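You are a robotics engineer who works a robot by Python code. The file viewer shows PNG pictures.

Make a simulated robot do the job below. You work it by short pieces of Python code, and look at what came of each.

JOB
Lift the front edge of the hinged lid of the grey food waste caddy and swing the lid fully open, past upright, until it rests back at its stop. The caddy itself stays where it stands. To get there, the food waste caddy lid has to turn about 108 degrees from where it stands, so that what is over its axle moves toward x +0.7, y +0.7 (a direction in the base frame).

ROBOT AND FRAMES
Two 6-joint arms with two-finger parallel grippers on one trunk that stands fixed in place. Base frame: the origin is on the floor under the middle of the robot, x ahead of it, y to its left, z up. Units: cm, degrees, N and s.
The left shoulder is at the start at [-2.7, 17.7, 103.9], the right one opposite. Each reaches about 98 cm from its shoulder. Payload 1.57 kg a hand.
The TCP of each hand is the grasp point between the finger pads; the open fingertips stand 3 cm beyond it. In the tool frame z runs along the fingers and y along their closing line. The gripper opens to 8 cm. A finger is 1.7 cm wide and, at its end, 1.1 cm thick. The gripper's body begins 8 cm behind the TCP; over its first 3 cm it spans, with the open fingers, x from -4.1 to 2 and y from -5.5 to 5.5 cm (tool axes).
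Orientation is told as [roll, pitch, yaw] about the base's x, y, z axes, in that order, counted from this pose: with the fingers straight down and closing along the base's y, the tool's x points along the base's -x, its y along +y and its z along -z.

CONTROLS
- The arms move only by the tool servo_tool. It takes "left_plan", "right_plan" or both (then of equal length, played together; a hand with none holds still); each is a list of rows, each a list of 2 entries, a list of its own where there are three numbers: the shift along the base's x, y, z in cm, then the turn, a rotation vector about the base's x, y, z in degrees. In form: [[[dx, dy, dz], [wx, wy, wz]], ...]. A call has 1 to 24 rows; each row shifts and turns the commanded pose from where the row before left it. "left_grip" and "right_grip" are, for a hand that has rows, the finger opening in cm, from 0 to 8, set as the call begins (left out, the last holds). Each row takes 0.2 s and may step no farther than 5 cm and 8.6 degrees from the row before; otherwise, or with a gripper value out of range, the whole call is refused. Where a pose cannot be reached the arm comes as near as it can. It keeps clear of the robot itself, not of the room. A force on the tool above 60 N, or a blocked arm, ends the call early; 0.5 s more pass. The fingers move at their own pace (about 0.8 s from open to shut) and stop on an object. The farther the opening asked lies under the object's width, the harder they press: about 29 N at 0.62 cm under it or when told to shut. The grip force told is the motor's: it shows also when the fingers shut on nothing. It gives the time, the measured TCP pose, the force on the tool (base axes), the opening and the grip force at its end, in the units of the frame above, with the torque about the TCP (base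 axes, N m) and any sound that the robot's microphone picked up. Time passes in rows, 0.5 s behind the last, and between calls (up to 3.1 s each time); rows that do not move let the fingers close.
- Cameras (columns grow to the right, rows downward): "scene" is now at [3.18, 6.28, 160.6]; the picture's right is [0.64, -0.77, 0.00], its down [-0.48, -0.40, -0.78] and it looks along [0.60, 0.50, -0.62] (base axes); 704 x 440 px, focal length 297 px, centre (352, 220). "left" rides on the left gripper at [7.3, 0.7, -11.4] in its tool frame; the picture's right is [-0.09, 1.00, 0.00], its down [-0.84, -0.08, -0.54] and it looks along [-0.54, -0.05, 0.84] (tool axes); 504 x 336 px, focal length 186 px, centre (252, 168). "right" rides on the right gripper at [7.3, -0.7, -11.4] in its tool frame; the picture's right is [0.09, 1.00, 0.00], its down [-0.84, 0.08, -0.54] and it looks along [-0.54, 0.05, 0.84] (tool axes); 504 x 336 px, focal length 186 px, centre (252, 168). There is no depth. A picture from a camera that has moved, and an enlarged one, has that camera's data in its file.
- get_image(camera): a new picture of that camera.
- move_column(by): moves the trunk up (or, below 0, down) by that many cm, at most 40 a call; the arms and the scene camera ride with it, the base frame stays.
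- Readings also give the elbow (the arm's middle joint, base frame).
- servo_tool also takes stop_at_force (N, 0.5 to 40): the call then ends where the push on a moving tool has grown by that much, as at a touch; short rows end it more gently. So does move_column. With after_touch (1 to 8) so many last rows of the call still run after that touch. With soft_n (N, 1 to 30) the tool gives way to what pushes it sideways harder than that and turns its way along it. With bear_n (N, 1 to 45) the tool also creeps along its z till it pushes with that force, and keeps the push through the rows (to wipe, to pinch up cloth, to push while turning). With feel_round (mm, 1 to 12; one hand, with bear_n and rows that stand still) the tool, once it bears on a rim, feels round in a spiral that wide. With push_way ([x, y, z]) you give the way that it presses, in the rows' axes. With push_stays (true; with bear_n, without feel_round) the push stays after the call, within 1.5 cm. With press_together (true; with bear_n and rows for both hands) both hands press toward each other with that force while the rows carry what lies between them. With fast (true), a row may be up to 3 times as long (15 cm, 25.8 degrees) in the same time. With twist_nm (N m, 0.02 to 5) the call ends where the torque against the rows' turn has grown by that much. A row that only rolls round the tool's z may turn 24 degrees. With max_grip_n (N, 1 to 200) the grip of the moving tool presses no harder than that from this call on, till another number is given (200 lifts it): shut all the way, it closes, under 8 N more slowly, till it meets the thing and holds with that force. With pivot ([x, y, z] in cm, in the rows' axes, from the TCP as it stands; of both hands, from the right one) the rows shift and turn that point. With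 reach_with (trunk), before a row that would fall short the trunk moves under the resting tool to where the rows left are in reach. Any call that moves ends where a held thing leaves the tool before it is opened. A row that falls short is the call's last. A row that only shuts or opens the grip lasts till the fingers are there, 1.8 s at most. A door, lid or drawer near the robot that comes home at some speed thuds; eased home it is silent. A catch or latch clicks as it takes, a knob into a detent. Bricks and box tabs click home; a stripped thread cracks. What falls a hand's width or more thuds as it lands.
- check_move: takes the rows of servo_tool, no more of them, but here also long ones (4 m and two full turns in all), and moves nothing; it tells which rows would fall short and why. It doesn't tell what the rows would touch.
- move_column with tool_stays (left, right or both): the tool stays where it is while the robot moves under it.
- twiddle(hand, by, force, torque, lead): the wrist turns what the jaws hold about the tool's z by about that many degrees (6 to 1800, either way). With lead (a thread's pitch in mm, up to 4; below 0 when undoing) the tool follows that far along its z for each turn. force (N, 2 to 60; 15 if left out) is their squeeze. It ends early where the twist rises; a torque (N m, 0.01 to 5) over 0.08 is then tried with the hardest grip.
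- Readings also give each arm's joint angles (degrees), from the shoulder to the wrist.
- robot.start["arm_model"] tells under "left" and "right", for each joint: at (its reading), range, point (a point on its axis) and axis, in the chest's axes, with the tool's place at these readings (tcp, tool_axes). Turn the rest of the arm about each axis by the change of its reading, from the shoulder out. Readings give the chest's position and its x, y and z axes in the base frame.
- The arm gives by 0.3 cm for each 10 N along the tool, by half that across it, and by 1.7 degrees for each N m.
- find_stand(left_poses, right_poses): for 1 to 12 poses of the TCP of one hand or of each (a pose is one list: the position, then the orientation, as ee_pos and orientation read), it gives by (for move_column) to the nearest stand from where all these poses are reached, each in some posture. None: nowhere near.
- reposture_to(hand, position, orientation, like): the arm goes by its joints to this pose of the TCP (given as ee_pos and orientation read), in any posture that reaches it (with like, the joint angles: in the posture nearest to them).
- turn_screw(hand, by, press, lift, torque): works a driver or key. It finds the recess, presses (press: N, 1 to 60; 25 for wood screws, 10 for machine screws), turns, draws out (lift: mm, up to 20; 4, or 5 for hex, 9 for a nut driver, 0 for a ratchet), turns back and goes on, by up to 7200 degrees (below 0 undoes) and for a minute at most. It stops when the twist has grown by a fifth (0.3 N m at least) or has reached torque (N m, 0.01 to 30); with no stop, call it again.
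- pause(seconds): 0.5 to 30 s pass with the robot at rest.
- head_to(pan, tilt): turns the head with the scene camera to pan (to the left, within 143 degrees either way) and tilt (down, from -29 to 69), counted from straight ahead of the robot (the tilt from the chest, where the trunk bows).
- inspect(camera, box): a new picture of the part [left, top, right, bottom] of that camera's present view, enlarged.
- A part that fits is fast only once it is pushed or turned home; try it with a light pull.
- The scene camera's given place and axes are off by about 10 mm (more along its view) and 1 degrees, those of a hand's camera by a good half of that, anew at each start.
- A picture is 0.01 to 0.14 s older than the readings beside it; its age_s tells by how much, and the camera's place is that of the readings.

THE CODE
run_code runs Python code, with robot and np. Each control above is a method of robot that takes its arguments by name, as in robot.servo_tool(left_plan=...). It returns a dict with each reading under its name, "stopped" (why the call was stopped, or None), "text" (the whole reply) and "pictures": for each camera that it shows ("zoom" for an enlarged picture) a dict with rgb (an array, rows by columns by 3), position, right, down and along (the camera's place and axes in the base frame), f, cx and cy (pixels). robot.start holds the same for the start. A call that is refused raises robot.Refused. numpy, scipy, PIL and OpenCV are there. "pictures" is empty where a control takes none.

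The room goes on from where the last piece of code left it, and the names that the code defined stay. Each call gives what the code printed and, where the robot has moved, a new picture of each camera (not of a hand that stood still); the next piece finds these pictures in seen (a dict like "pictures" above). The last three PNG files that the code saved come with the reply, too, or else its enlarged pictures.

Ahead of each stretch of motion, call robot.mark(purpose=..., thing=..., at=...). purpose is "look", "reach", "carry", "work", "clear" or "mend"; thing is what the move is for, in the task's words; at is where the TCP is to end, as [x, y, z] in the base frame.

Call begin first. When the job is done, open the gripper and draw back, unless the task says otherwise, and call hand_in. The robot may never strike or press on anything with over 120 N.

Request:
begin()

```text
The code runs in /workdir/runs/start0.
time_s: 0.0
left_ee_pos: [25.4, 32.72, 139.57]
left_orientation: [0.0, 0.0, 0.1]
left_contact_force: [0.8, 0.0, -0.3]
left_moment: [0.0, 0.01, 0.0]
left_gripper_width: 7.98
left_finger_force: 0.1
left_joint angles: [33.2, -2.0, 0.0, 36.1, 2.7, 85.8, -33.3]
left_elbow: [-0.81, 17.14, 137.79]
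right_ee_pos: [28.65, 2.16, 139.52]
right_orientation: [-0.1, 0.0, 0.1]
right_contact_force: [-0.3, -0.5, 0.1]
right_moment: [0.05, -0.02, -0.02]
right_gripper_width: 8.02
right_finger_force: 0.0
right_joint angles: [-37.0, 8.3, 0.0, 34.3, -3.0, 86.0, 37.1]
right_elbow: [4.04, -14.79, 137.39]
trunk travel left (down, up): [-31.8, 1.0]
chest position: [-5.75, 0.02, 104.09]
chest axes: [[0.9962, 0.0004, -0.0866], [-0.0004, 1.0, 0.0], [0.0866, 0.0, 0.9962]]
head pan, tilt: [40.0, 38.7]
at 0 s; pictures: scene, right, left
```

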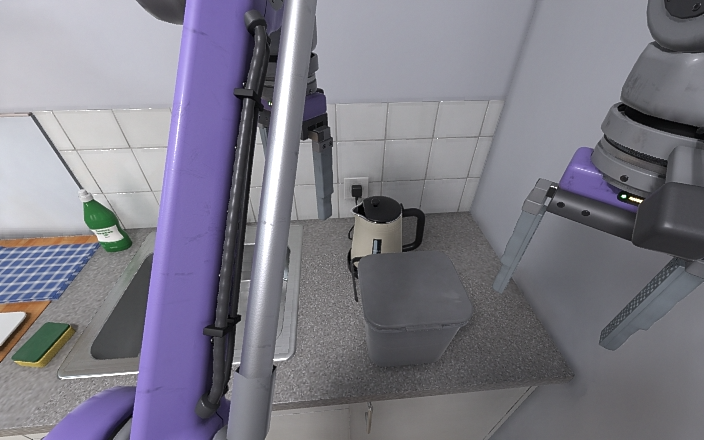

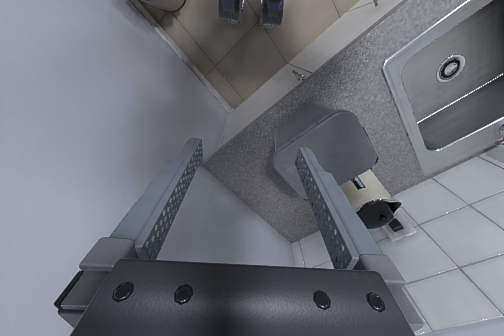

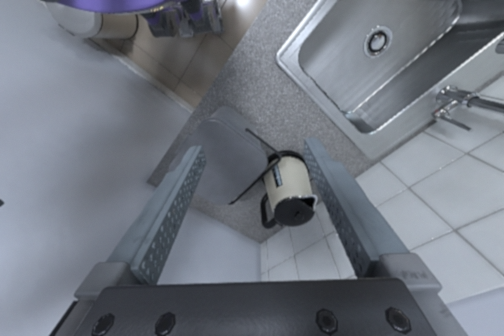

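```python
import numpy as np
from PIL import Image
print(robot.start.keys())
for k,p in robot.start['pictures'].items():
    print(k,{a:b for a,b in p.items() if a!='rgb'})
P0=robot.start['pictures']
z1=robot.inspect(camera='scene',box=[330,220,500,390])['pictures']['zoom']
z2=robot.inspect(camera='right',box=[260,90,410,240])['pictures']['zoom']
z3=robot.inspect(camera='left',box=[170,90,330,250])['pictures']['zoom']
for z in (z1,z2,z3): print({a:b for a,b in z.items() if a!='rgb'}, z['rgb'].shape)
print(robot.start['arm_model'])
```

```text
dict_keys(['stopped', 'text', 'time_s', 'left_ee_pos', 'left_orientation', 'left_contact_force', 'left_moment', 'left_gripper_width', 'left_finger_force', 'left_joint angles', 'left_elbow', 'right_ee_pos', 'right_orientation', 'right_contact_force', 'right_moment', 'right_gripper_width', 'right_finger_force', 'right_joint angles', 'right_elbow', 'trunk travel left (down, up)', 'chest position', 'chest axes', 'head pan, tilt', 'pictures', 'arm_model'])
scene {'position': array([  3.18,   6.28, 160.6 ]), 'right': array([ 0.6432, -0.7657,  0.    ]), 'down': array([-0.4783, -0.4018, -0.7809]), 'along': array([ 0.5979,  0.5023, -0.6246]), 'f': 296.9, 'cx': 352.0, 'cy': 220.0, 'age_s': 0.029}
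right {'position': array([ 21.15,   1.42, 151.07]), 'right': array([-0.0915,  0.9958,  0.    ]), 'down': array([0.8361, 0.0768, 0.5432]), 'along': array([ 0.5409,  0.0497, -0.8396]), 'f': 185.9, 'cx': 252.0, 'cy': 168.0, 'age_s': 0.041}
left {'position': array([ 18.02,  33.39, 151.12]), 'right': array([ 0.0905,  0.9959, -0.0015]), 'down': array([ 0.8369, -0.0752,  0.542 ]), 'along': array([ 0.5397, -0.0504, -0.8404]), 'f': 185.9, 'cx': 252.0, 'cy': 168.0, 'age_s': 0.048}
{'position': array([  3.18,   6.28, 160.6 ]), 'right': array([ 0.6432, -0.7657,  0.    ]), 'down': array([-0.4783, -0.4018, -0.7809]), 'along': array([ 0.5979,  0.5023, -0.6246]), 'f': 768.6, 'cx': 188.9, 'cy': 0.0, 'age_s': 0.029} (440, 704, 3)
{'position': array([ 21.15,   1.42, 151.07]), 'right': array([-0.0915,  0.9958,  0.    ]), 'down': array([0.8361, 0.0768, 0.5432]), 'along': array([ 0.5409,  0.0497, -0.8396]), 'f': 416.4, 'cx': 66.1, 'cy': 174.7, 'age_s': 0.041} (336, 504, 3)
{'position': array([ 18.02,  33.39, 151.12]), 'right': array([ 0.0905,  0.9959, -0.0015]), 'down': array([ 0.8369, -0.0752,  0.542 ]), 'along': array([ 0.5397, -0.0504, -0.8404]), 'f': 390.4, 'cx': 256.2, 'cy': 163.8, 'age_s': 0.048} (336, 504, 3)
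{'left': {'at': [33.24, -2.02, 0.0, 36.14, 2.73, 85.85, -33.31], 'range': [[-129.0, 129.0], [-52.0, 84.0], [0.0, 0.0], [28.0, 167.0], [-164.0, 164.0], [-115.0, 115.0], [-172.0, 172.0]], 'point': [[3.0, 17.66, -16.19], [3.0, 17.66, 0.0], [2.7, 17.46, 10.29], [1.99, 16.99, 34.3], [17.62, 27.24, 59.88], [25.98, 32.72, 59.88], [26.54, 32.72, 53.41]], 'axis': [[0.0, 0.0, 1.0], [0.0, 0.0, 0.0], [0.0, 0.0, 0.0], [0.0, 0.0, 0.0], [-0.8364, -0.5482, 0.0], [-0.5475, 0.8354, -0.0476], [-0.0866, 0.0001, 0.9963]], 'slides': [False, False, False, False, False, False, False], 'tcp': [27.89, 32.72, 37.96], 'tool_axes': [[-0.9962, -0.0005, -0.0866], [-0.0005, 1.0, -0.0001], [0.0866, -0.0001, -0.9963]]}, 'right': {'at': [-37.04, 8.33, 0.0, 34.26, -3.0, 86.02, 37.11], 'range': [[-129.0, 129.0], [-52.0, 84.0], [0.0, 0.0], [28.0, 167.0], [-164.0, 164.0], [-115.0, 115.0], [-172.0, 172.0]], 'point': [[3.0, -17.66, -16.19], [3.0, -17.66, 0.0], [4.19, -16.76, 10.19], [6.97, -14.66, 33.96], [21.2, -3.92, 60.14], [29.19, 2.1, 60.14], [29.75, 2.1, 53.67]], 'axis': [[0.0, 0.0, -1.0], [0.0, 0.0, 0.0], [0.0, 0.0, 0.0], [0.0, 0.0, 0.0], [0.7983, 0.6023, 0.0], [-0.6015, 0.7972, -0.0524], [0.0869, 0.0001, -0.9962]], 'slides': [False, False, False, False, False, False, False], 'tcp': [31.1, 2.1, 38.23], 'tool_axes': [[-0.9962, -0.0005, -0.0869], [-0.0005, 1.0, 0.0], [0.0869, 0.0001, -0.9962]]}}
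at 0 s; pictures: 002_zoom.png, 003_zoom.png, 004_zoom.png
```

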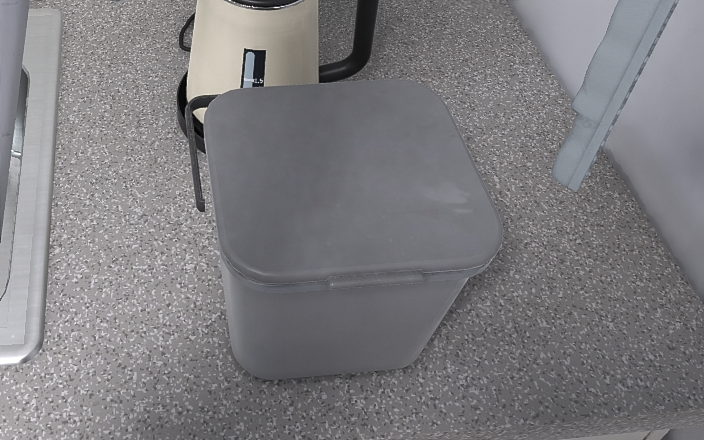

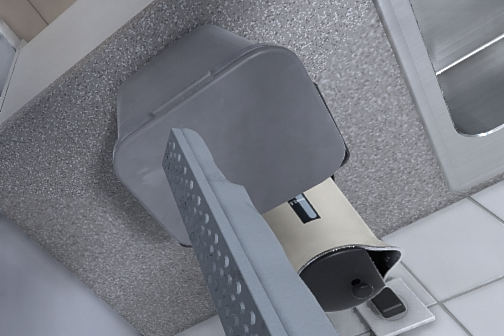

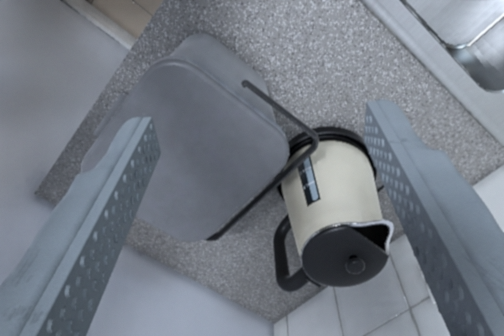

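```python
def up(z,name,s=2,gam=None):
    im=z['rgb'].astype(float)
    if gam:
        lo,hi=gam
        im=np.clip((im-lo)/(hi-lo),0,1)*255
    Image.fromarray(im.astype(np.uint8)).resize((im.shape[1]*s,im.shape[0]*s),Image.BICUBIC).save(name)
z4=robot.inspect(camera='scene',box=[355,285,475,360])['pictures']['zoom']
z5=robot.inspect(camera='right',box=[265,100,365,166])['pictures']['zoom']
z6=robot.inspect(camera='left',box=[170,100,320,210])['pictures']['zoom']
up(z4,'a.png',2,(50,170));up(z5,'b.png',3,(50,170));up(z6,'c.png',3,(50,170))
```

```text
at 0 s; pictures: a.png, b.png, c.png
```

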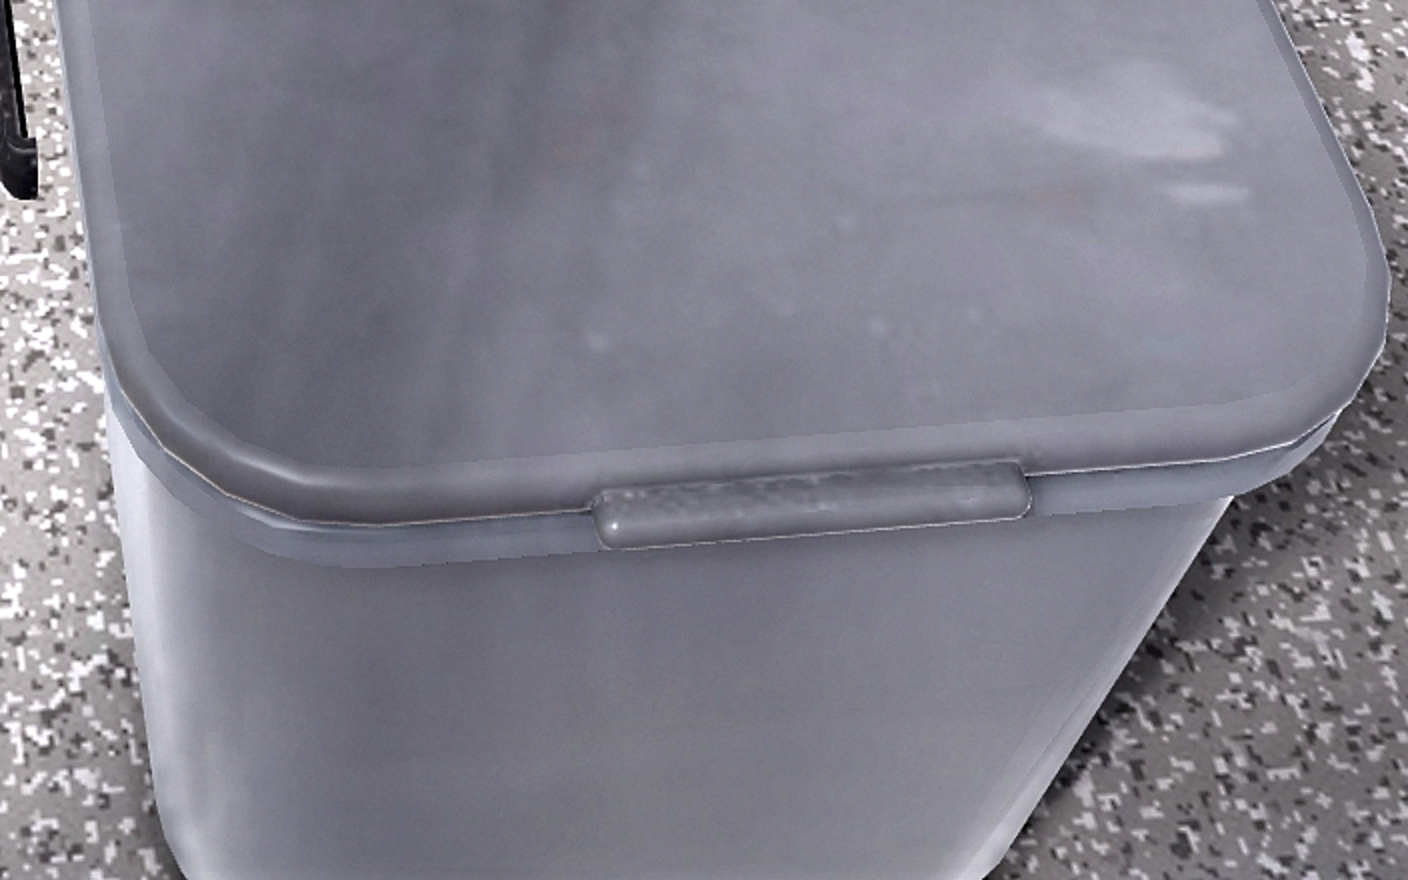

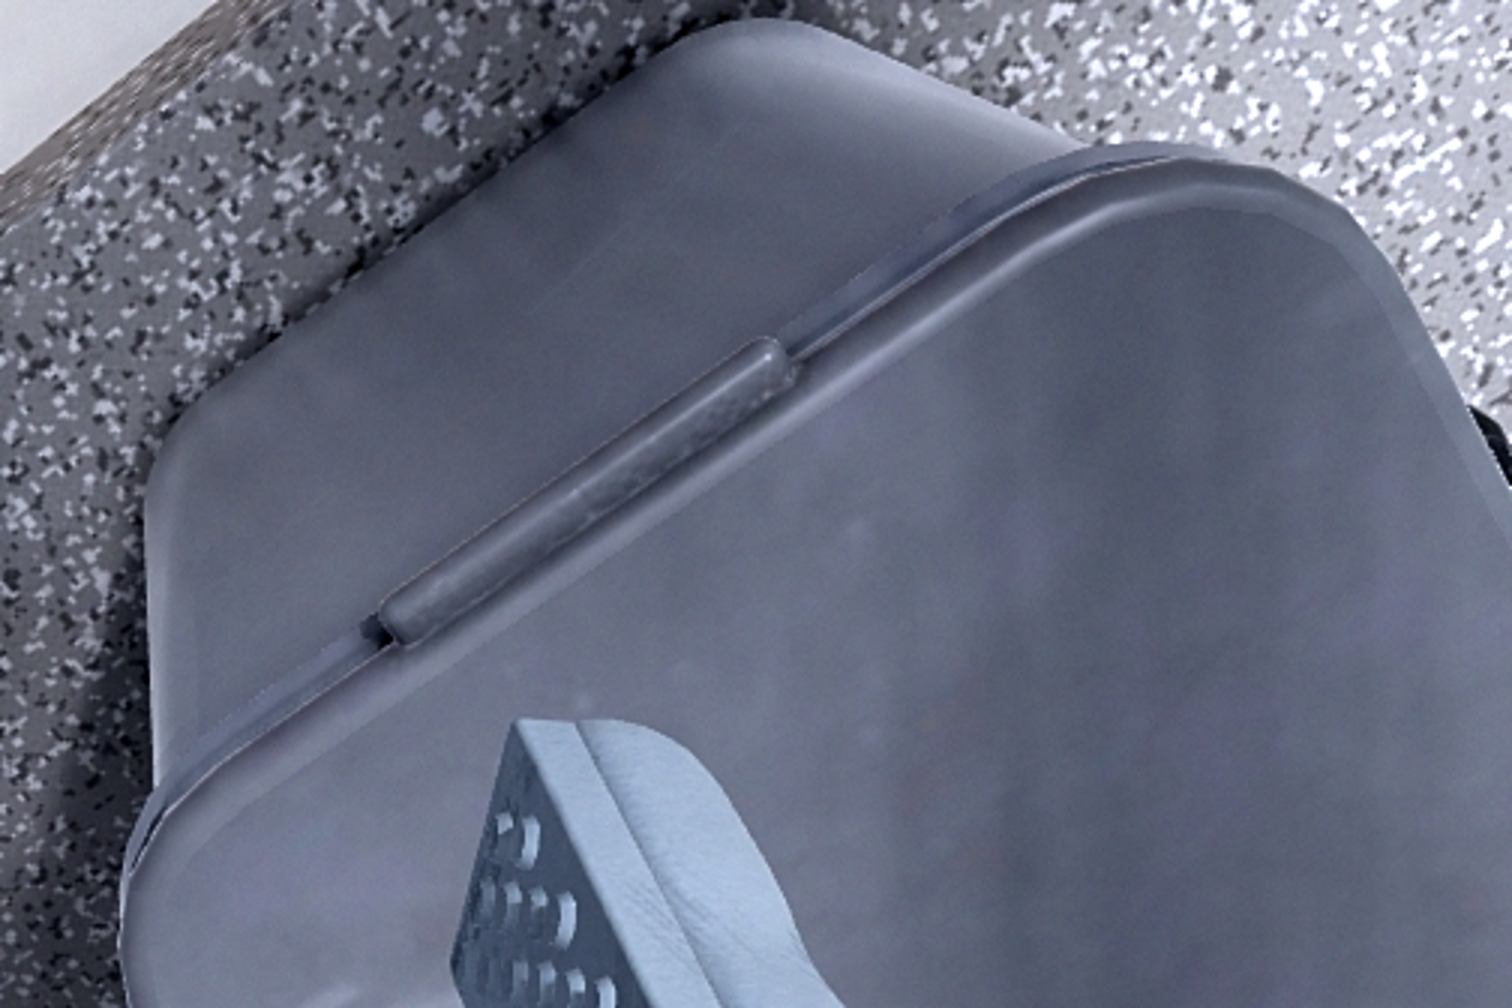

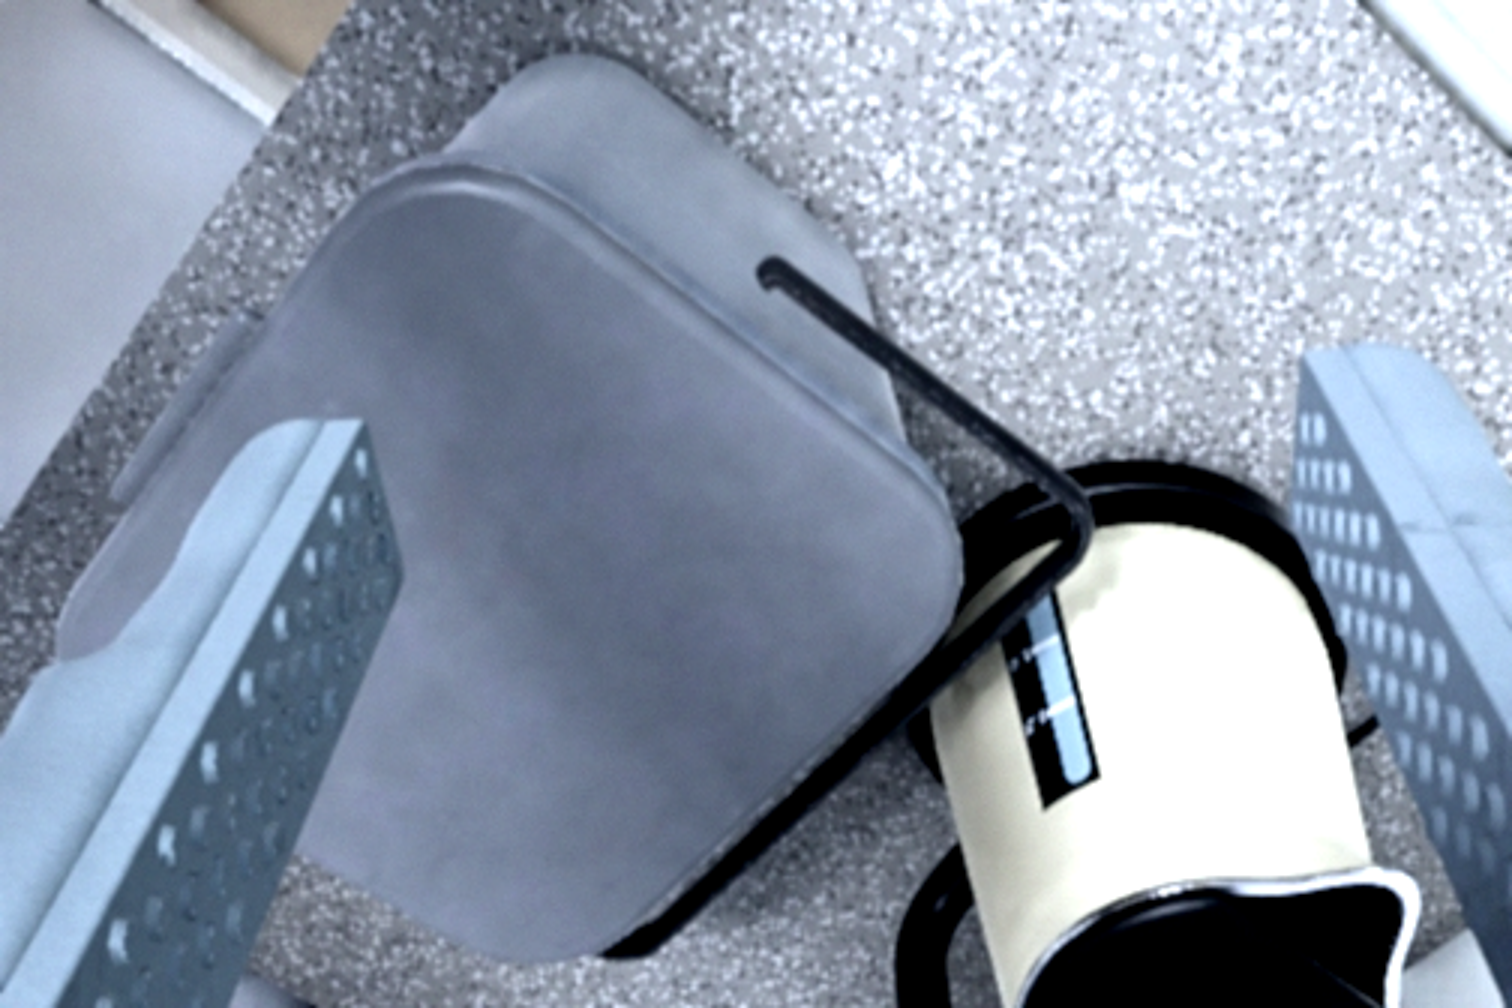

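```python
np.set_printoptions(precision=2,suppress=True)
def ray(p,u,v,s=1):
    u=u/s;v=v/s
    d=p['along']+p['right']*(u-p['cx'])/p['f']+p['down']*(v-p['cy'])/p['f']
    return np.array(p['position'],float),d/np.linalg.norm(d)
def tri(*rs):
    A=np.zeros((3,3));b=np.zeros(3)
    for o,d in rs:
        M=np.eye(3)-np.outer(d,d);A+=M;b+=M@o
    x=np.linalg.solve(A,b)
    return x,np.array([np.linalg.norm(np.cross(x-o,d)) for o,d in rs])
def onz(r,z):
    o,d=r;return o+d*(z-o[2])/d[2]
def proj(p,x,s=1):
    d=np.array(x)-p['position'];w=d@p['along']
    return np.array([p['cx']+p['f']*(d@p['right'])/w,p['cy']+p['f']*(d@p['down'])/w]).T*s
print('tabL',tri(ray(z4,615,528,2),ray(z5,765,352,3),ray(z6,240,322,3)))
print('tabR',tri(ray(z4,1018,500,2),ray(z5,395,612,3),ray(z6,120,492,3)))
print('tabL hands',tri(ray(z5,765,352,3),ray(z6,240,322,3)))
print('tabR hands',tri(ray(z5,395,612,3),ray(z6,120,492,3)))
print('handle pivot',tri(ray(z4,20,185,2),ray(z6,772,268,3)))
print('kettle knob',tri(ray(P0['scene'],376,203),ray(z2,362,290),ray(z3,356,266)))
print('counter corner',tri(ray(P0['scene'],576,374),ray(P0['right'],203,165),ray(z3,36,192)))
print('counter back corner',tri(ray(P0['scene'],469,211),ray(P0['right'],292,242),ray(z3,273,322)))
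```

```text
tabL (array([ 33.6 ,  17.32, 110.28]), array([0.82, 0.52, 0.35]))
tabR (array([ 38.2 ,  12.69, 110.27]), array([0.81, 0.57, 0.3 ]))
tabL hands (array([ 33.89,  16.98, 110.34]), array([0.13, 0.13]))
tabR hands (array([ 38.5 ,  12.35, 110.31]), array([0.18, 0.18]))
handle pivot (array([ 34.36,  30.64, 106.91]), array([0.48, 0.48]))
kettle knob (array([ 58.71,  43.33, 114.08]), array([0.94, 0.4 , 0.56]))
counter corner (array([ 59.98, -13.41,  90.62]), array([0.39, 0.53, 0.37]))
counter back corner (array([102.24,  29.93,  91.87]), array([0.68, 0.52, 0.16]))
at 0 s; pictures: none, as the robot has not moved
```

```python
import cv2
U=np.array([1,1,0])/2**.5; V=np.array([-1,1,0])/2**.5; Z=np.array([0,0,1.])
T0=np.array([36.15,14.7,0])
def ortho(p,z,ur=(-8,32),vr=(-18,18),res=20,gam=(40,180)):
    uu=np.arange(ur[1],ur[0],-1/res);vv=np.arange(vr[1],vr[0],-1/res)
    G=T0+uu[:,None,None]*U+vv[None,:,None]*V+z*Z
    q=proj(p,G.reshape(-1,3)).reshape(len(uu),len(vv),2).astype(np.float32)
    im=cv2.remap(p['rgb'],q[...,0]-.5,q[...,1]-.5,cv2.INTER_CUBIC)
    im=(np.clip((im.astype(float)-gam[0])/(gam[1]-gam[0]),0,1)*255).astype(np.uint8)
    for u in range(-5,ur[1],5):
        y=int((ur[1]-u)*res);cv2.line(im,(0,y),(im.shape[1],y),(255,255,0),1);cv2.putText(im,str(u),(2,y-2),0,.5,(255,0,0),1)
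    for v in range(-15,vr[1],5):
        x=int((vr[1]-v)*res);cv2.line(im,(x,0),(x,im.shape[0]),(255,255,0),1);cv2.putText(im,str(v),(x+2,12),0,.5,(255,0,0),1)
    return im
Image.fromarray(np.hstack([ortho(z1,111),ortho(z2,111),ortho(z6,111)])).save('a.png')
```

```text
at 0 s; pictures: none, as the robot has not moved
```

View /workdir/runs/start0/a.png

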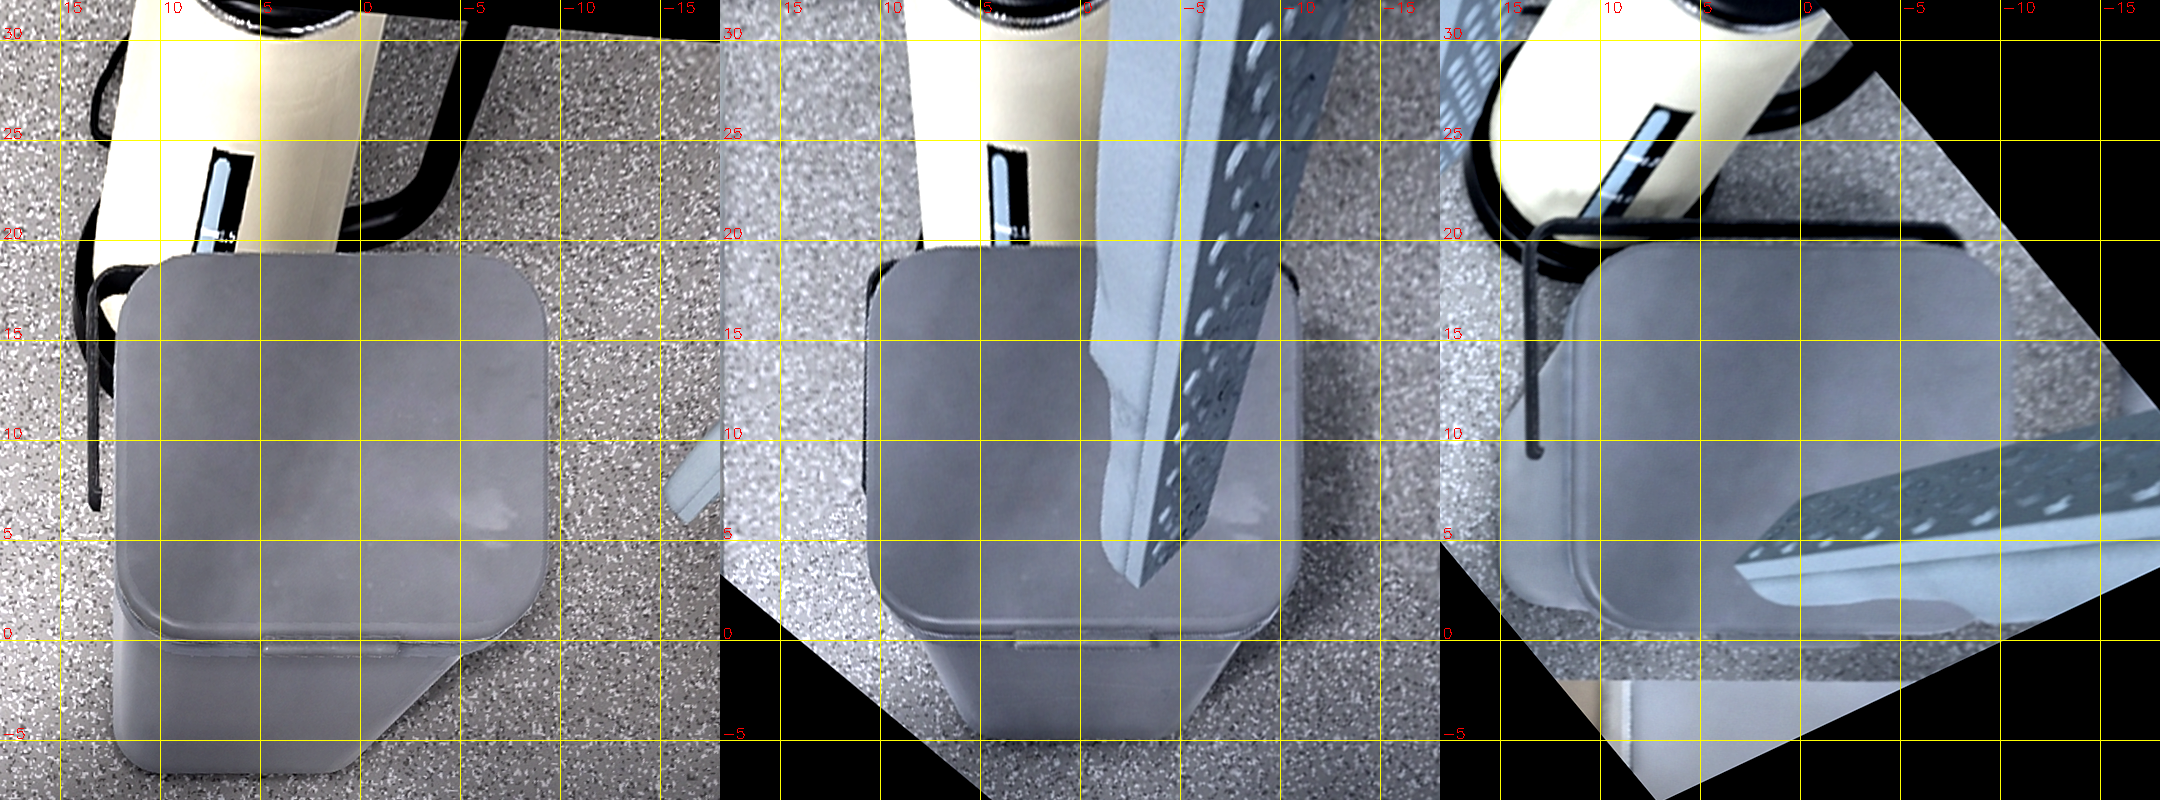

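```python
from scipy.spatial.transform import Rotation as Rot, Slerp
R0=np.diag([-1.,1,-1])
def Rof(o): return Rot.from_euler('xyz',o,degrees=True).as_matrix()@R0
def ori(R): return Rot.from_matrix(R@R0.T).as_euler('xyz',degrees=True)
def Rp(p):
    p=np.radians(p);z=np.cos(p)*U-np.sin(p)*Z
    return np.column_stack([V,np.cross(z,V),z])
def W(u,v,z): return T0+u*U+v*V+z*Z
def L(x): x=np.array(x)-T0; return np.array([x@U,x@V,x@Z]).T
def rows(poses):
    out=[]
    for (a,A),(b,B) in zip(poses[:-1],poses[1:]):
        out.append([[float(t) for t in b-a],[float(t) for t in Rot.from_matrix(B@A.T).as_rotvec(degrees=True)]])
    return out
def cur(r): return np.array(r['right_ee_pos'],float),Rof(r['right_orientation'])
def line(a,b,n,ease=True):
    s=np.linspace(0,1,n+1)
    if ease: s=0.5*s+0.5*(3*s**2-2*s**3)
    sl=Slerp([0,1],Rot.from_matrix([a[1],b[1]]))
    return [(a[0]+(b[0]-a[0])*t,sl(np.clip(t,0,1)).as_matrix()) for t in s]
last=robot.start
pre=(W(-6.5,-0.5,112.3),Rp(20))
ps=line(cur(last),pre,14)
print(robot.check_move(right_plan=rows(ps))['text'])
def arcpose(th,r,p,w,H=(20,110),off=0,v=-0.5):
    t=np.radians(th);R=Rp(p)
    tip=W(H[0]-r*np.cos(t)+off*np.sin(t),v,H[1]+r*np.sin(t)+off*np.cos(t))
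    return tip-3*R[:,2]+w/2*R[:,1],R
for pe in (38,42,46,50):
    ps=[cur(last),pre,arcpose(0,19.6,20,3.5)]+[arcpose(th,17.8,20+(pe-20)*min(th/80,1),3.5) for th in (20,35,50,65,80,90,100,108)]
    print(pe,robot.check_move(right_plan=rows(ps))['text'])
```

```text
every row is in reach
38 every row is in reach
42 every row is in reach
46 every row is in reach
50 right hand would fall short: row 9, 10 (row 9: the arm is stretched; short by 0.3 cm and 0.0 degrees; no clear posture reaches the last pose from here; it does with the tool turned by [11.0, -11.0, 0.0] degrees about the base axes; with reach_with the robot looks for a place from which the rows are in reach)
at 0 s; pictures: scene
```

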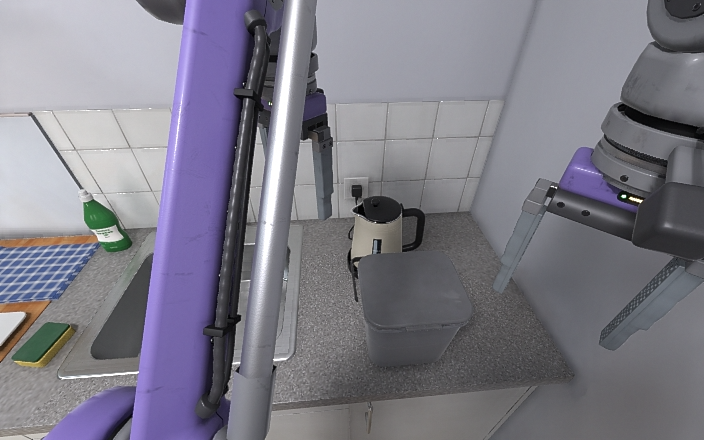

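```python
robot.mark(purpose='reach',thing='front edge of the food waste caddy lid',at=[float(t) for t in pre[0]])
ps=line(cur(last),pre,14)
last=robot.servo_tool(right_plan=rows(ps),right_grip=3.5)
print(last['text'])
```

```text
time_s: 3.2
left_ee_pos: [25.41, 32.73, 139.57]
left_orientation: [0.0, 0.0, 0.0]
left_contact_force: [0.2, 0.5, -0.8]
left_moment: [0.03, 0.0, 0.01]
left_gripper_width: 7.98
left_finger_force: 0.0
left_joint angles: [33.3, -2.0, 0.0, 36.1, 2.7, 85.8, -33.3]
left_elbow: [-0.81, 17.14, 137.79]
right_ee_pos: [31.79, 9.71, 112.31]
right_orientation: [70.1, -0.1, -45.1]
right_contact_force: [-0.1, -0.2, -0.2]
right_moment: [0.0, -0.04, 0.01]
right_gripper_width: 3.55
right_finger_force: 0.1
right_joint angles: [-34.9, -29.1, 0.0, 113.2, 27.8, 18.4, 57.2]
right_elbow: [-13.77, -27.39, 134.84]
right joints allow a turn about the tool's z of: [110.0, -230.0]
trunk travel left (down, up): [-31.8, 1.0]
chest position: [-5.74, 0.02, 104.09]
chest axes: [[0.9962, 0.0, -0.0867], [0.0, 1.0, 0.0], [0.0867, 0.0, 0.9962]]
head pan, tilt: [40.0, 38.7]
at 3 s; pictures: scene, right
```

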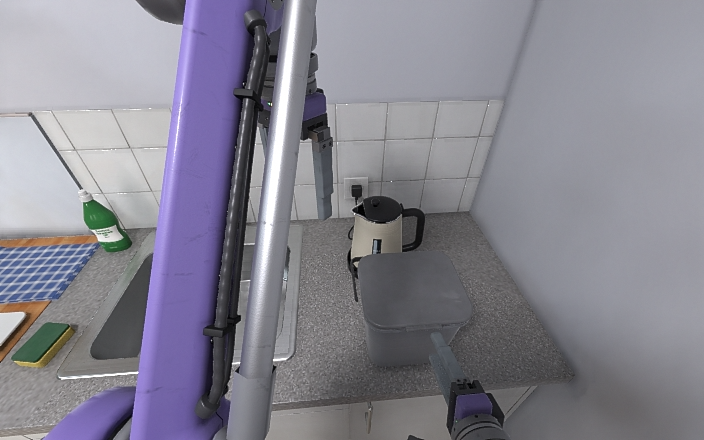

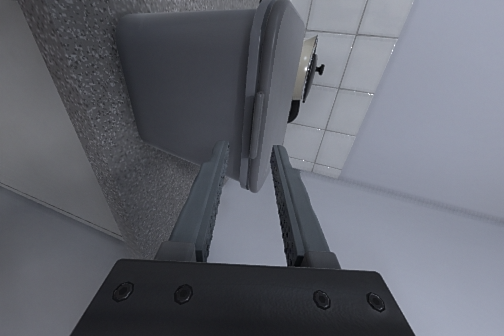

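```python
P1=dict(seen)
y1=robot.inspect(camera='right',box=[205,80,305,180])['pictures']['zoom']
y2=robot.inspect(camera='left',box=[150,105,240,175])['pictures']['zoom']
y3=robot.inspect(camera='scene',box=[380,305,490,375])['pictures']['zoom']
up(y1,'a.png',3,(30,160));up(y2,'b.png',3,(40,170));up(y3,'c.png',2,(40,170))
print({a:b for a,b in y1.items() if a!='rgb'})
```

```text
{'position': array([ 18.8 ,   7.1 , 115.55]), 'right': array([0.17, 0.3 , 0.94]), 'down': array([ 0.25, -0.93,  0.26]), 'along': array([ 0.95,  0.19, -0.24]), 'f': 624.6, 'cx': 241.9, 'cy': 295.7, 'age_s': 0.028}
at 3 s; pictures: a.png, b.png, c.png
```

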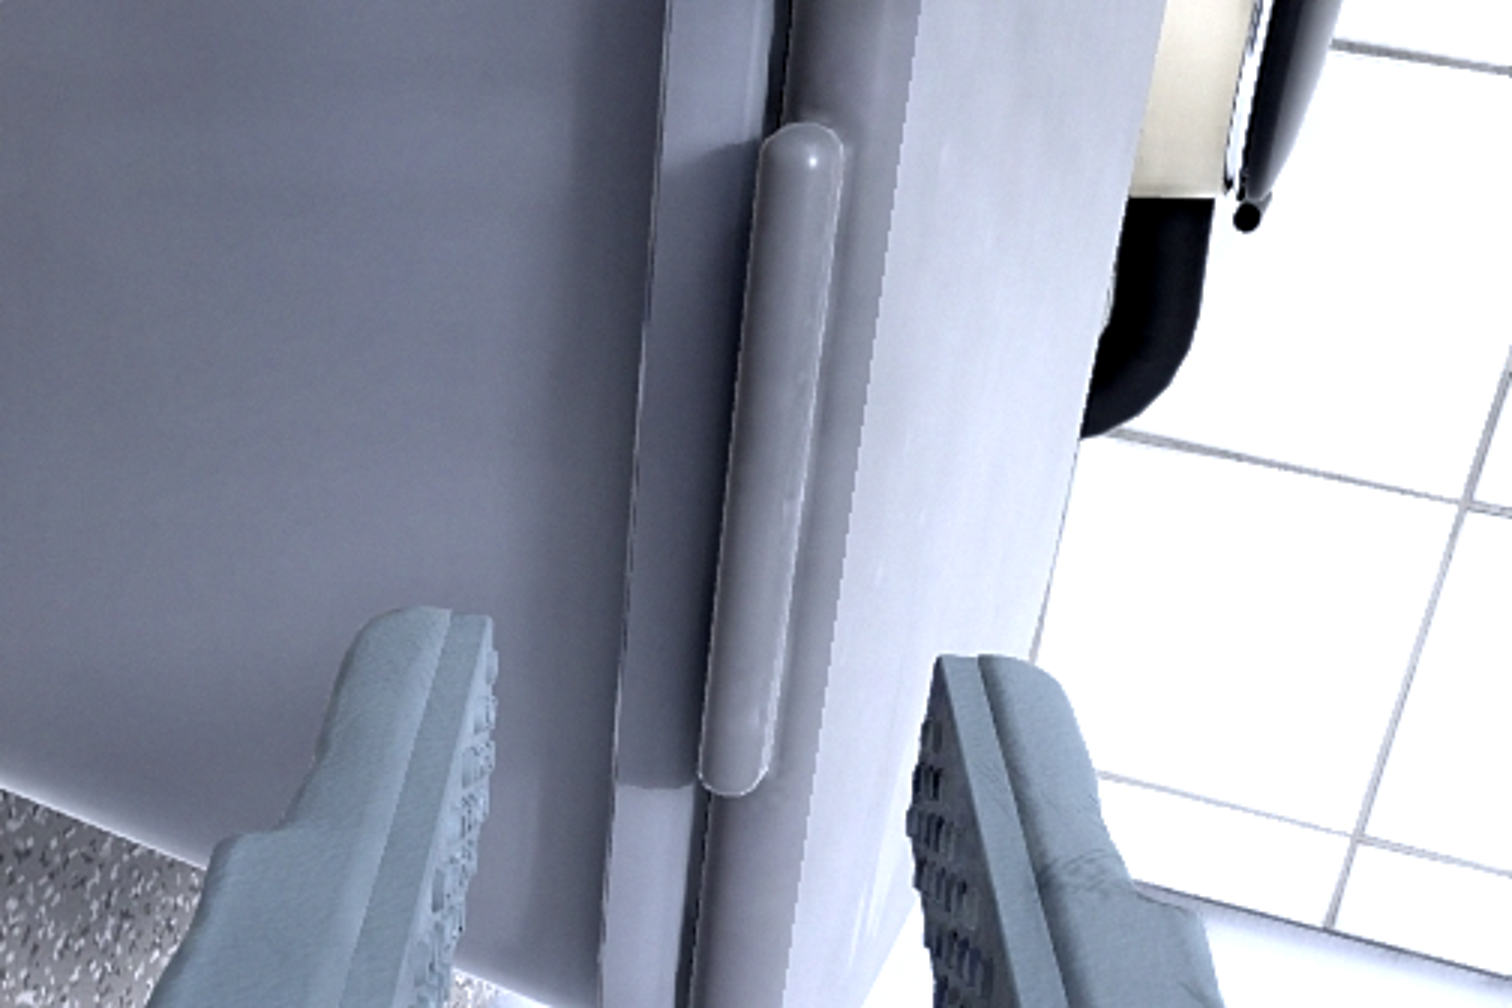

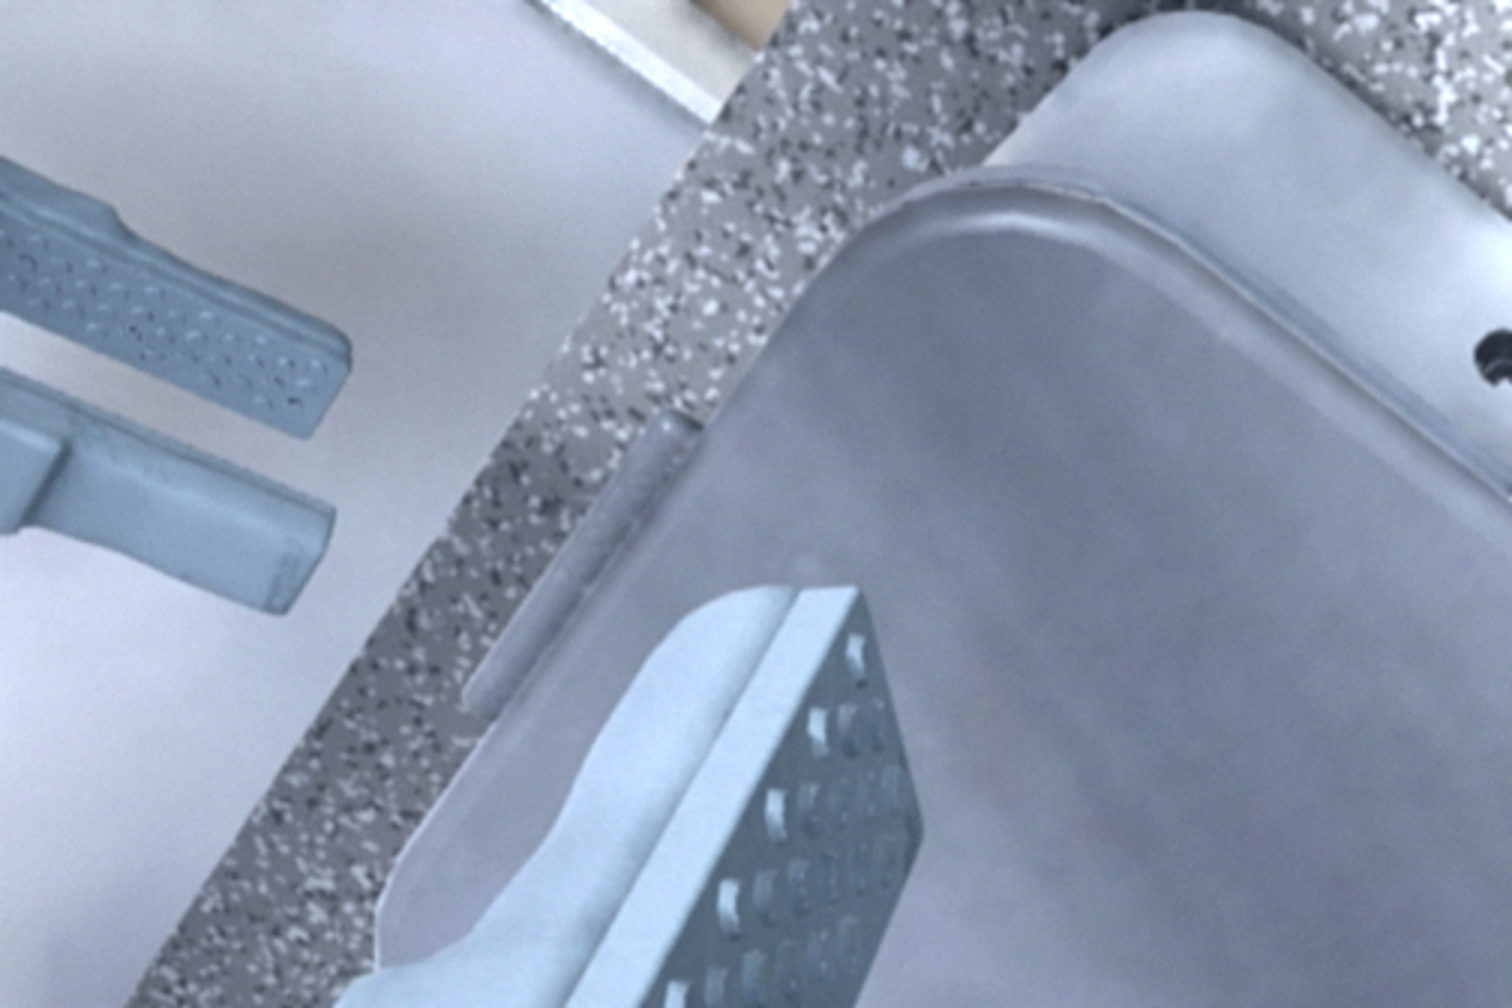

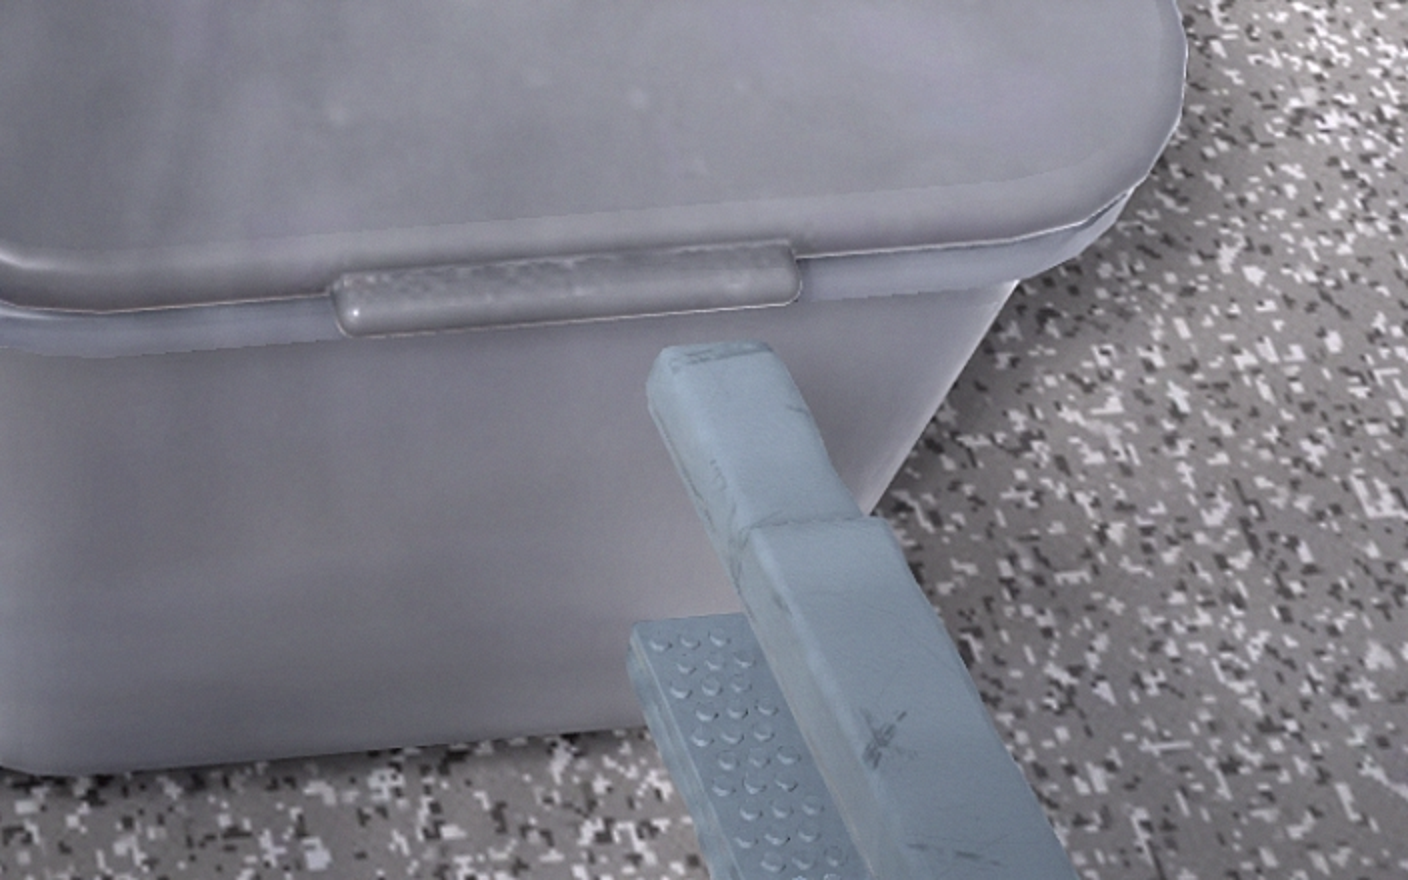

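```python
from scipy.optimize import least_squares
def adj(p,c):
    M=np.column_stack([p['right'],p['down'],p['along']])
    M2=M@Rot.from_rotvec(c[3:],degrees=True).as_matrix()
    q=dict(p);q['position']=p['position']+M@c[:3];q['right'],q['down'],q['along']=M2.T
    return q
c1=cur(last);c0=cur(robot.start)
lp=np.array(last['left_ee_pos']);lR=Rof(last['left_orientation'])
F=lambda c,x,y:(lambda e:c[0]+c[1]@np.array([x,y,3+e]))
known={'F1':F(c1,.85,-1.775),'F2':F(c1,-.85,-1.775),'F3':F(c1,.85,1.775),'G':F(c0,.85,4.01),'LF':F((lp,lR),.85,-3.99)}
obs=[('r',y1,3,'F1',492,617),('r',y1,3,'F3',938,656),('r',y1,3,'A',797,160),('r',y1,3,'B',732,768),
('l',y2,3,'F1',352,366),('l',y2,3,'F2',308,438),('l',y2,3,'F3',333,506),('l',y2,3,'A',673,424),('l',y2,3,'B',477,694),('l',y2,3,'LF',857,587),
('s',y3,2,'F1',635,623),('s',y3,2,'A',357,318),('s',y3,2,'B',783,286),
('r',z5,3,'A',765,355),('r',z5,3,'B',398,612),('r',z5,3,'G',514,720),
('s',z4,2,'HP',20,185),('l',z6,3,'HP',772,268),
('s',P0['scene'],1,'K',376.5,203.5),('r',z2,1,'K',362,290),('l',z3,1,'K',356,266),('r',P1['right'],1,'K',323,69.5),
('s',P0['scene'],1,'C',469.5,211.5),('r',P0['right'],1,'C',292.5,242.5),('l',z3,1,'C',273,322)]
pts={'A':[33.9,17,110.3],'B':[38.5,12.4,110.3],'HP':[34.4,30.6,106.9],'K':[58.7,43.3,114],'C':[102,30,91]}
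def solve():
    names=list(pts)
    def unpack(x):
        cs={'s':x[:6],'r':x[6:12],'l':x[12:18]}
        P={n:x[19+3*i:22+3*i] for i,n in enumerate(names)};P.update({k:f(x[18]) for k,f in known.items()})
        return cs,P
    def res(x):
        cs,P=unpack(x);r=[]
        for c,p,s,n,u,v in obs:
            r+=list((proj(adj(p,cs[c]),P[n])-np.array([u,v])/s)/1.2)
        r+=list(x[:3]/1.)+list(x[3:6]/1.)+list(x[6:9]/.5)+list(x[9:12]/.6)+list(x[12:15]/.5)+list(x[15:18]/.6)+[x[18]/.2]
        return np.array(r)
    s=least_squares(res,np.r_[np.zeros(19),np.ravel([pts[n] for n in names])])
    cs,P=unpack(s.x);sd=np.sqrt(np.diag(np.linalg.inv(s.jac.T@s.jac)))
    print(cs,s.x[18]);print(s.fun[:2*len(obs)])
    for n in P: print(n,L(P[n]), sd[19+3*names.index(n):22+3*names.index(n)] if n in names else '')
    return cs,P
cs,P=solve()
# lid outline
for z in (110.3,111.2):
    print(z,'tab front',L(onz(ray(adj(y2,cs['l']),560,553,3),z)),'lid front',L(onz(ray(adj(y2,cs['l']),740,378,3),z)),L(onz(ray(adj(y2,cs['l']),440,797,3),z)),
      'lid back',L(onz(ray(adj(z6,cs['l']),790,778,3),z)),L(onz(ray(adj(z1,cs['s']),320,83),z)),L(onz(ray(adj(z2,cs['r']),300,192),z)),L(onz(ray(adj(y1,cs['r']),1110,290,3),z)))
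def onu(r,u):
    o,d=r;return o+d*(u-(o-T0)@U)/(d@U)
for n,px,u in (('rim low',(636,450),.8),('rim top',(775,60),.8),('lid low',(790,60),.7),('tab low',(730,450),0.1),('tab top',(808,450),0.6),('lid top',(862,450),1.4)):
    print(n,L(onu(ray(adj(y1,cs['r']),*px,3),u)))
```

```text
{'s': array([ 1.31, -0.05,  0.15,  0.24, -0.07,  0.26]), 'r': array([ 0.09, -0.32,  0.49,  0.01,  0.28,  0.31]), 'l': array([ 0.18, -0.47,  0.95, -0.55, -0.49, -0.58])} 0.04112839744201488
[ 1.64 -0.42 -1.55 -1.8  -0.   -0.9   0.21  1.04 -0.5   0.54 -1.23  1.34
  1.01 -1.58 -0.23  0.63  1.08 -0.52  0.05 -0.08 -0.45  0.24  0.51  0.13
 -0.01 -0.26 -0.24  0.08  0.09 -0.71 -0.12  1.67  0.15 -0.11  0.1  -0.4
 -0.52 -0.76  0.75  0.18 -0.82 -0.06 -1.26  0.24 -0.59  0.66 -0.33  0.59
 -0.05  0.23]
A [  0.13   3.33 110.39] [0.08 0.07 0.05]
B [  0.06  -3.05 110.42] [0.09 0.07 0.05]
HP [ 10.16  11.74 106.77] [0.19 0.14 0.33]
K [ 35.22   4.08 114.73] [0.33 0.28 0.24]
C [ 56.89 -35.96  92.43] [1.72 0.4  1.22]
F1 [ -4.35   0.4  109.6 ] 
F2 [ -4.36  -1.3  109.61] 
F3 [ -3.15   0.4  112.94] 
G [-11.95  -0.13 136.47] 
LF [  1.73  18.12 136.53] 
110.3 tab front [ -0.17   0.09 110.3 ] lid front [  0.53   4.7  110.3 ] [  0.49  -5.5  110.3 ] lid back [ 19.88   0.82 110.3 ] [ 20.46  -0.34 110.3 ] [ 19.94   4.51 110.3 ] [ 26.51  -3.87 110.3 ]
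111.2 tab front [ -0.16   0.68 111.2 ] lid front [  0.54   5.18 111.2 ] [  0.49  -4.78 111.2 ] lid back [ 19.45   1.4  111.2 ] [ 19.57  -0.04 111.2 ] [ 19.05   4.43 111.2 ] [ 18.87  -1.98 111.2 ]
rim low [  0.8    0.02 108.78]
rim top [  0.8    3.99 109.89]
lid low [  0.7    4.03 110.06]
tab low [  0.1    0.5  110.03]
tab top [  0.6    0.48 110.69]
lid top [  1.4    0.3  111.05]
at 3 s; pictures: none, as the robot has not moved
```

```python
w=3.55
def tippose(u,z,p,v=-0.3):
    R=Rp(p);return W(u,v,z)-3.04*R[:,2]+w/2*R[:,1],R
def tip(r):
    c=cur(r);return L(c[0]+c[1]@np.array([0,-r['right_gripper_width']/2,3.04]))
g=tippose(0.38,109.35,20)
robot.mark(purpose='reach',thing='front edge of the food waste caddy lid',at=[float(t) for t in g[0]])
last=robot.servo_tool(right_plan=rows(line(pre,g,6)),stop_at_force=3)
print(last['text'],tip(last))
y4=robot.inspect(camera='right',box=[190,90,310,210])['pictures']['zoom']
y5=robot.inspect(camera='left',box=[150,105,240,175])['pictures']['zoom']
up(y4,'a.png',2,(30,160));up(y5,'b.png',3,(40,170))
```

```text
time_s: 5.5
left_ee_pos: [25.41, 32.73, 139.57]
left_orientation: [0.0, 0.0, 0.1]
left_contact_force: [0.5, 0.1, 0.2]
left_moment: [0.0, -0.01, 0.03]
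left_gripper_width: 7.98
left_finger_force: 0.1
left_joint angles: [33.3, -2.0, 0.0, 36.1, 2.7, 85.8, -33.3]
left_elbow: [-0.81, 17.14, 137.79]
right_ee_pos: [34.84, 13.11, 112.06]
right_orientation: [70.0, -0.1, -45.2]
right_contact_force: [-0.2, -0.5, 0.4]
right_moment: [-0.02, -0.02, 0.0]
right_gripper_width: 3.55
right_finger_force: 0.0
right_joint angles: [-36.8, -18.7, 0.0, 118.0, 22.0, 17.7, 63.2]
right_elbow: [-9.08, -24.53, 137.24]
right joints allow a turn about the tool's z of: [110.0, -230.0]
trunk travel left (down, up): [-31.8, 1.0]
chest position: [-5.74, 0.02, 104.09]
chest axes: [[0.9962, 0.0, -0.0866], [0.0, 1.0, 0.0], [0.0866, 0.0, 0.9962]]
head pan, tilt: [40.0, 38.7] [  0.2   -0.21 109.35]
at 6 s; pictures: scene, right, a.png, b.png
```

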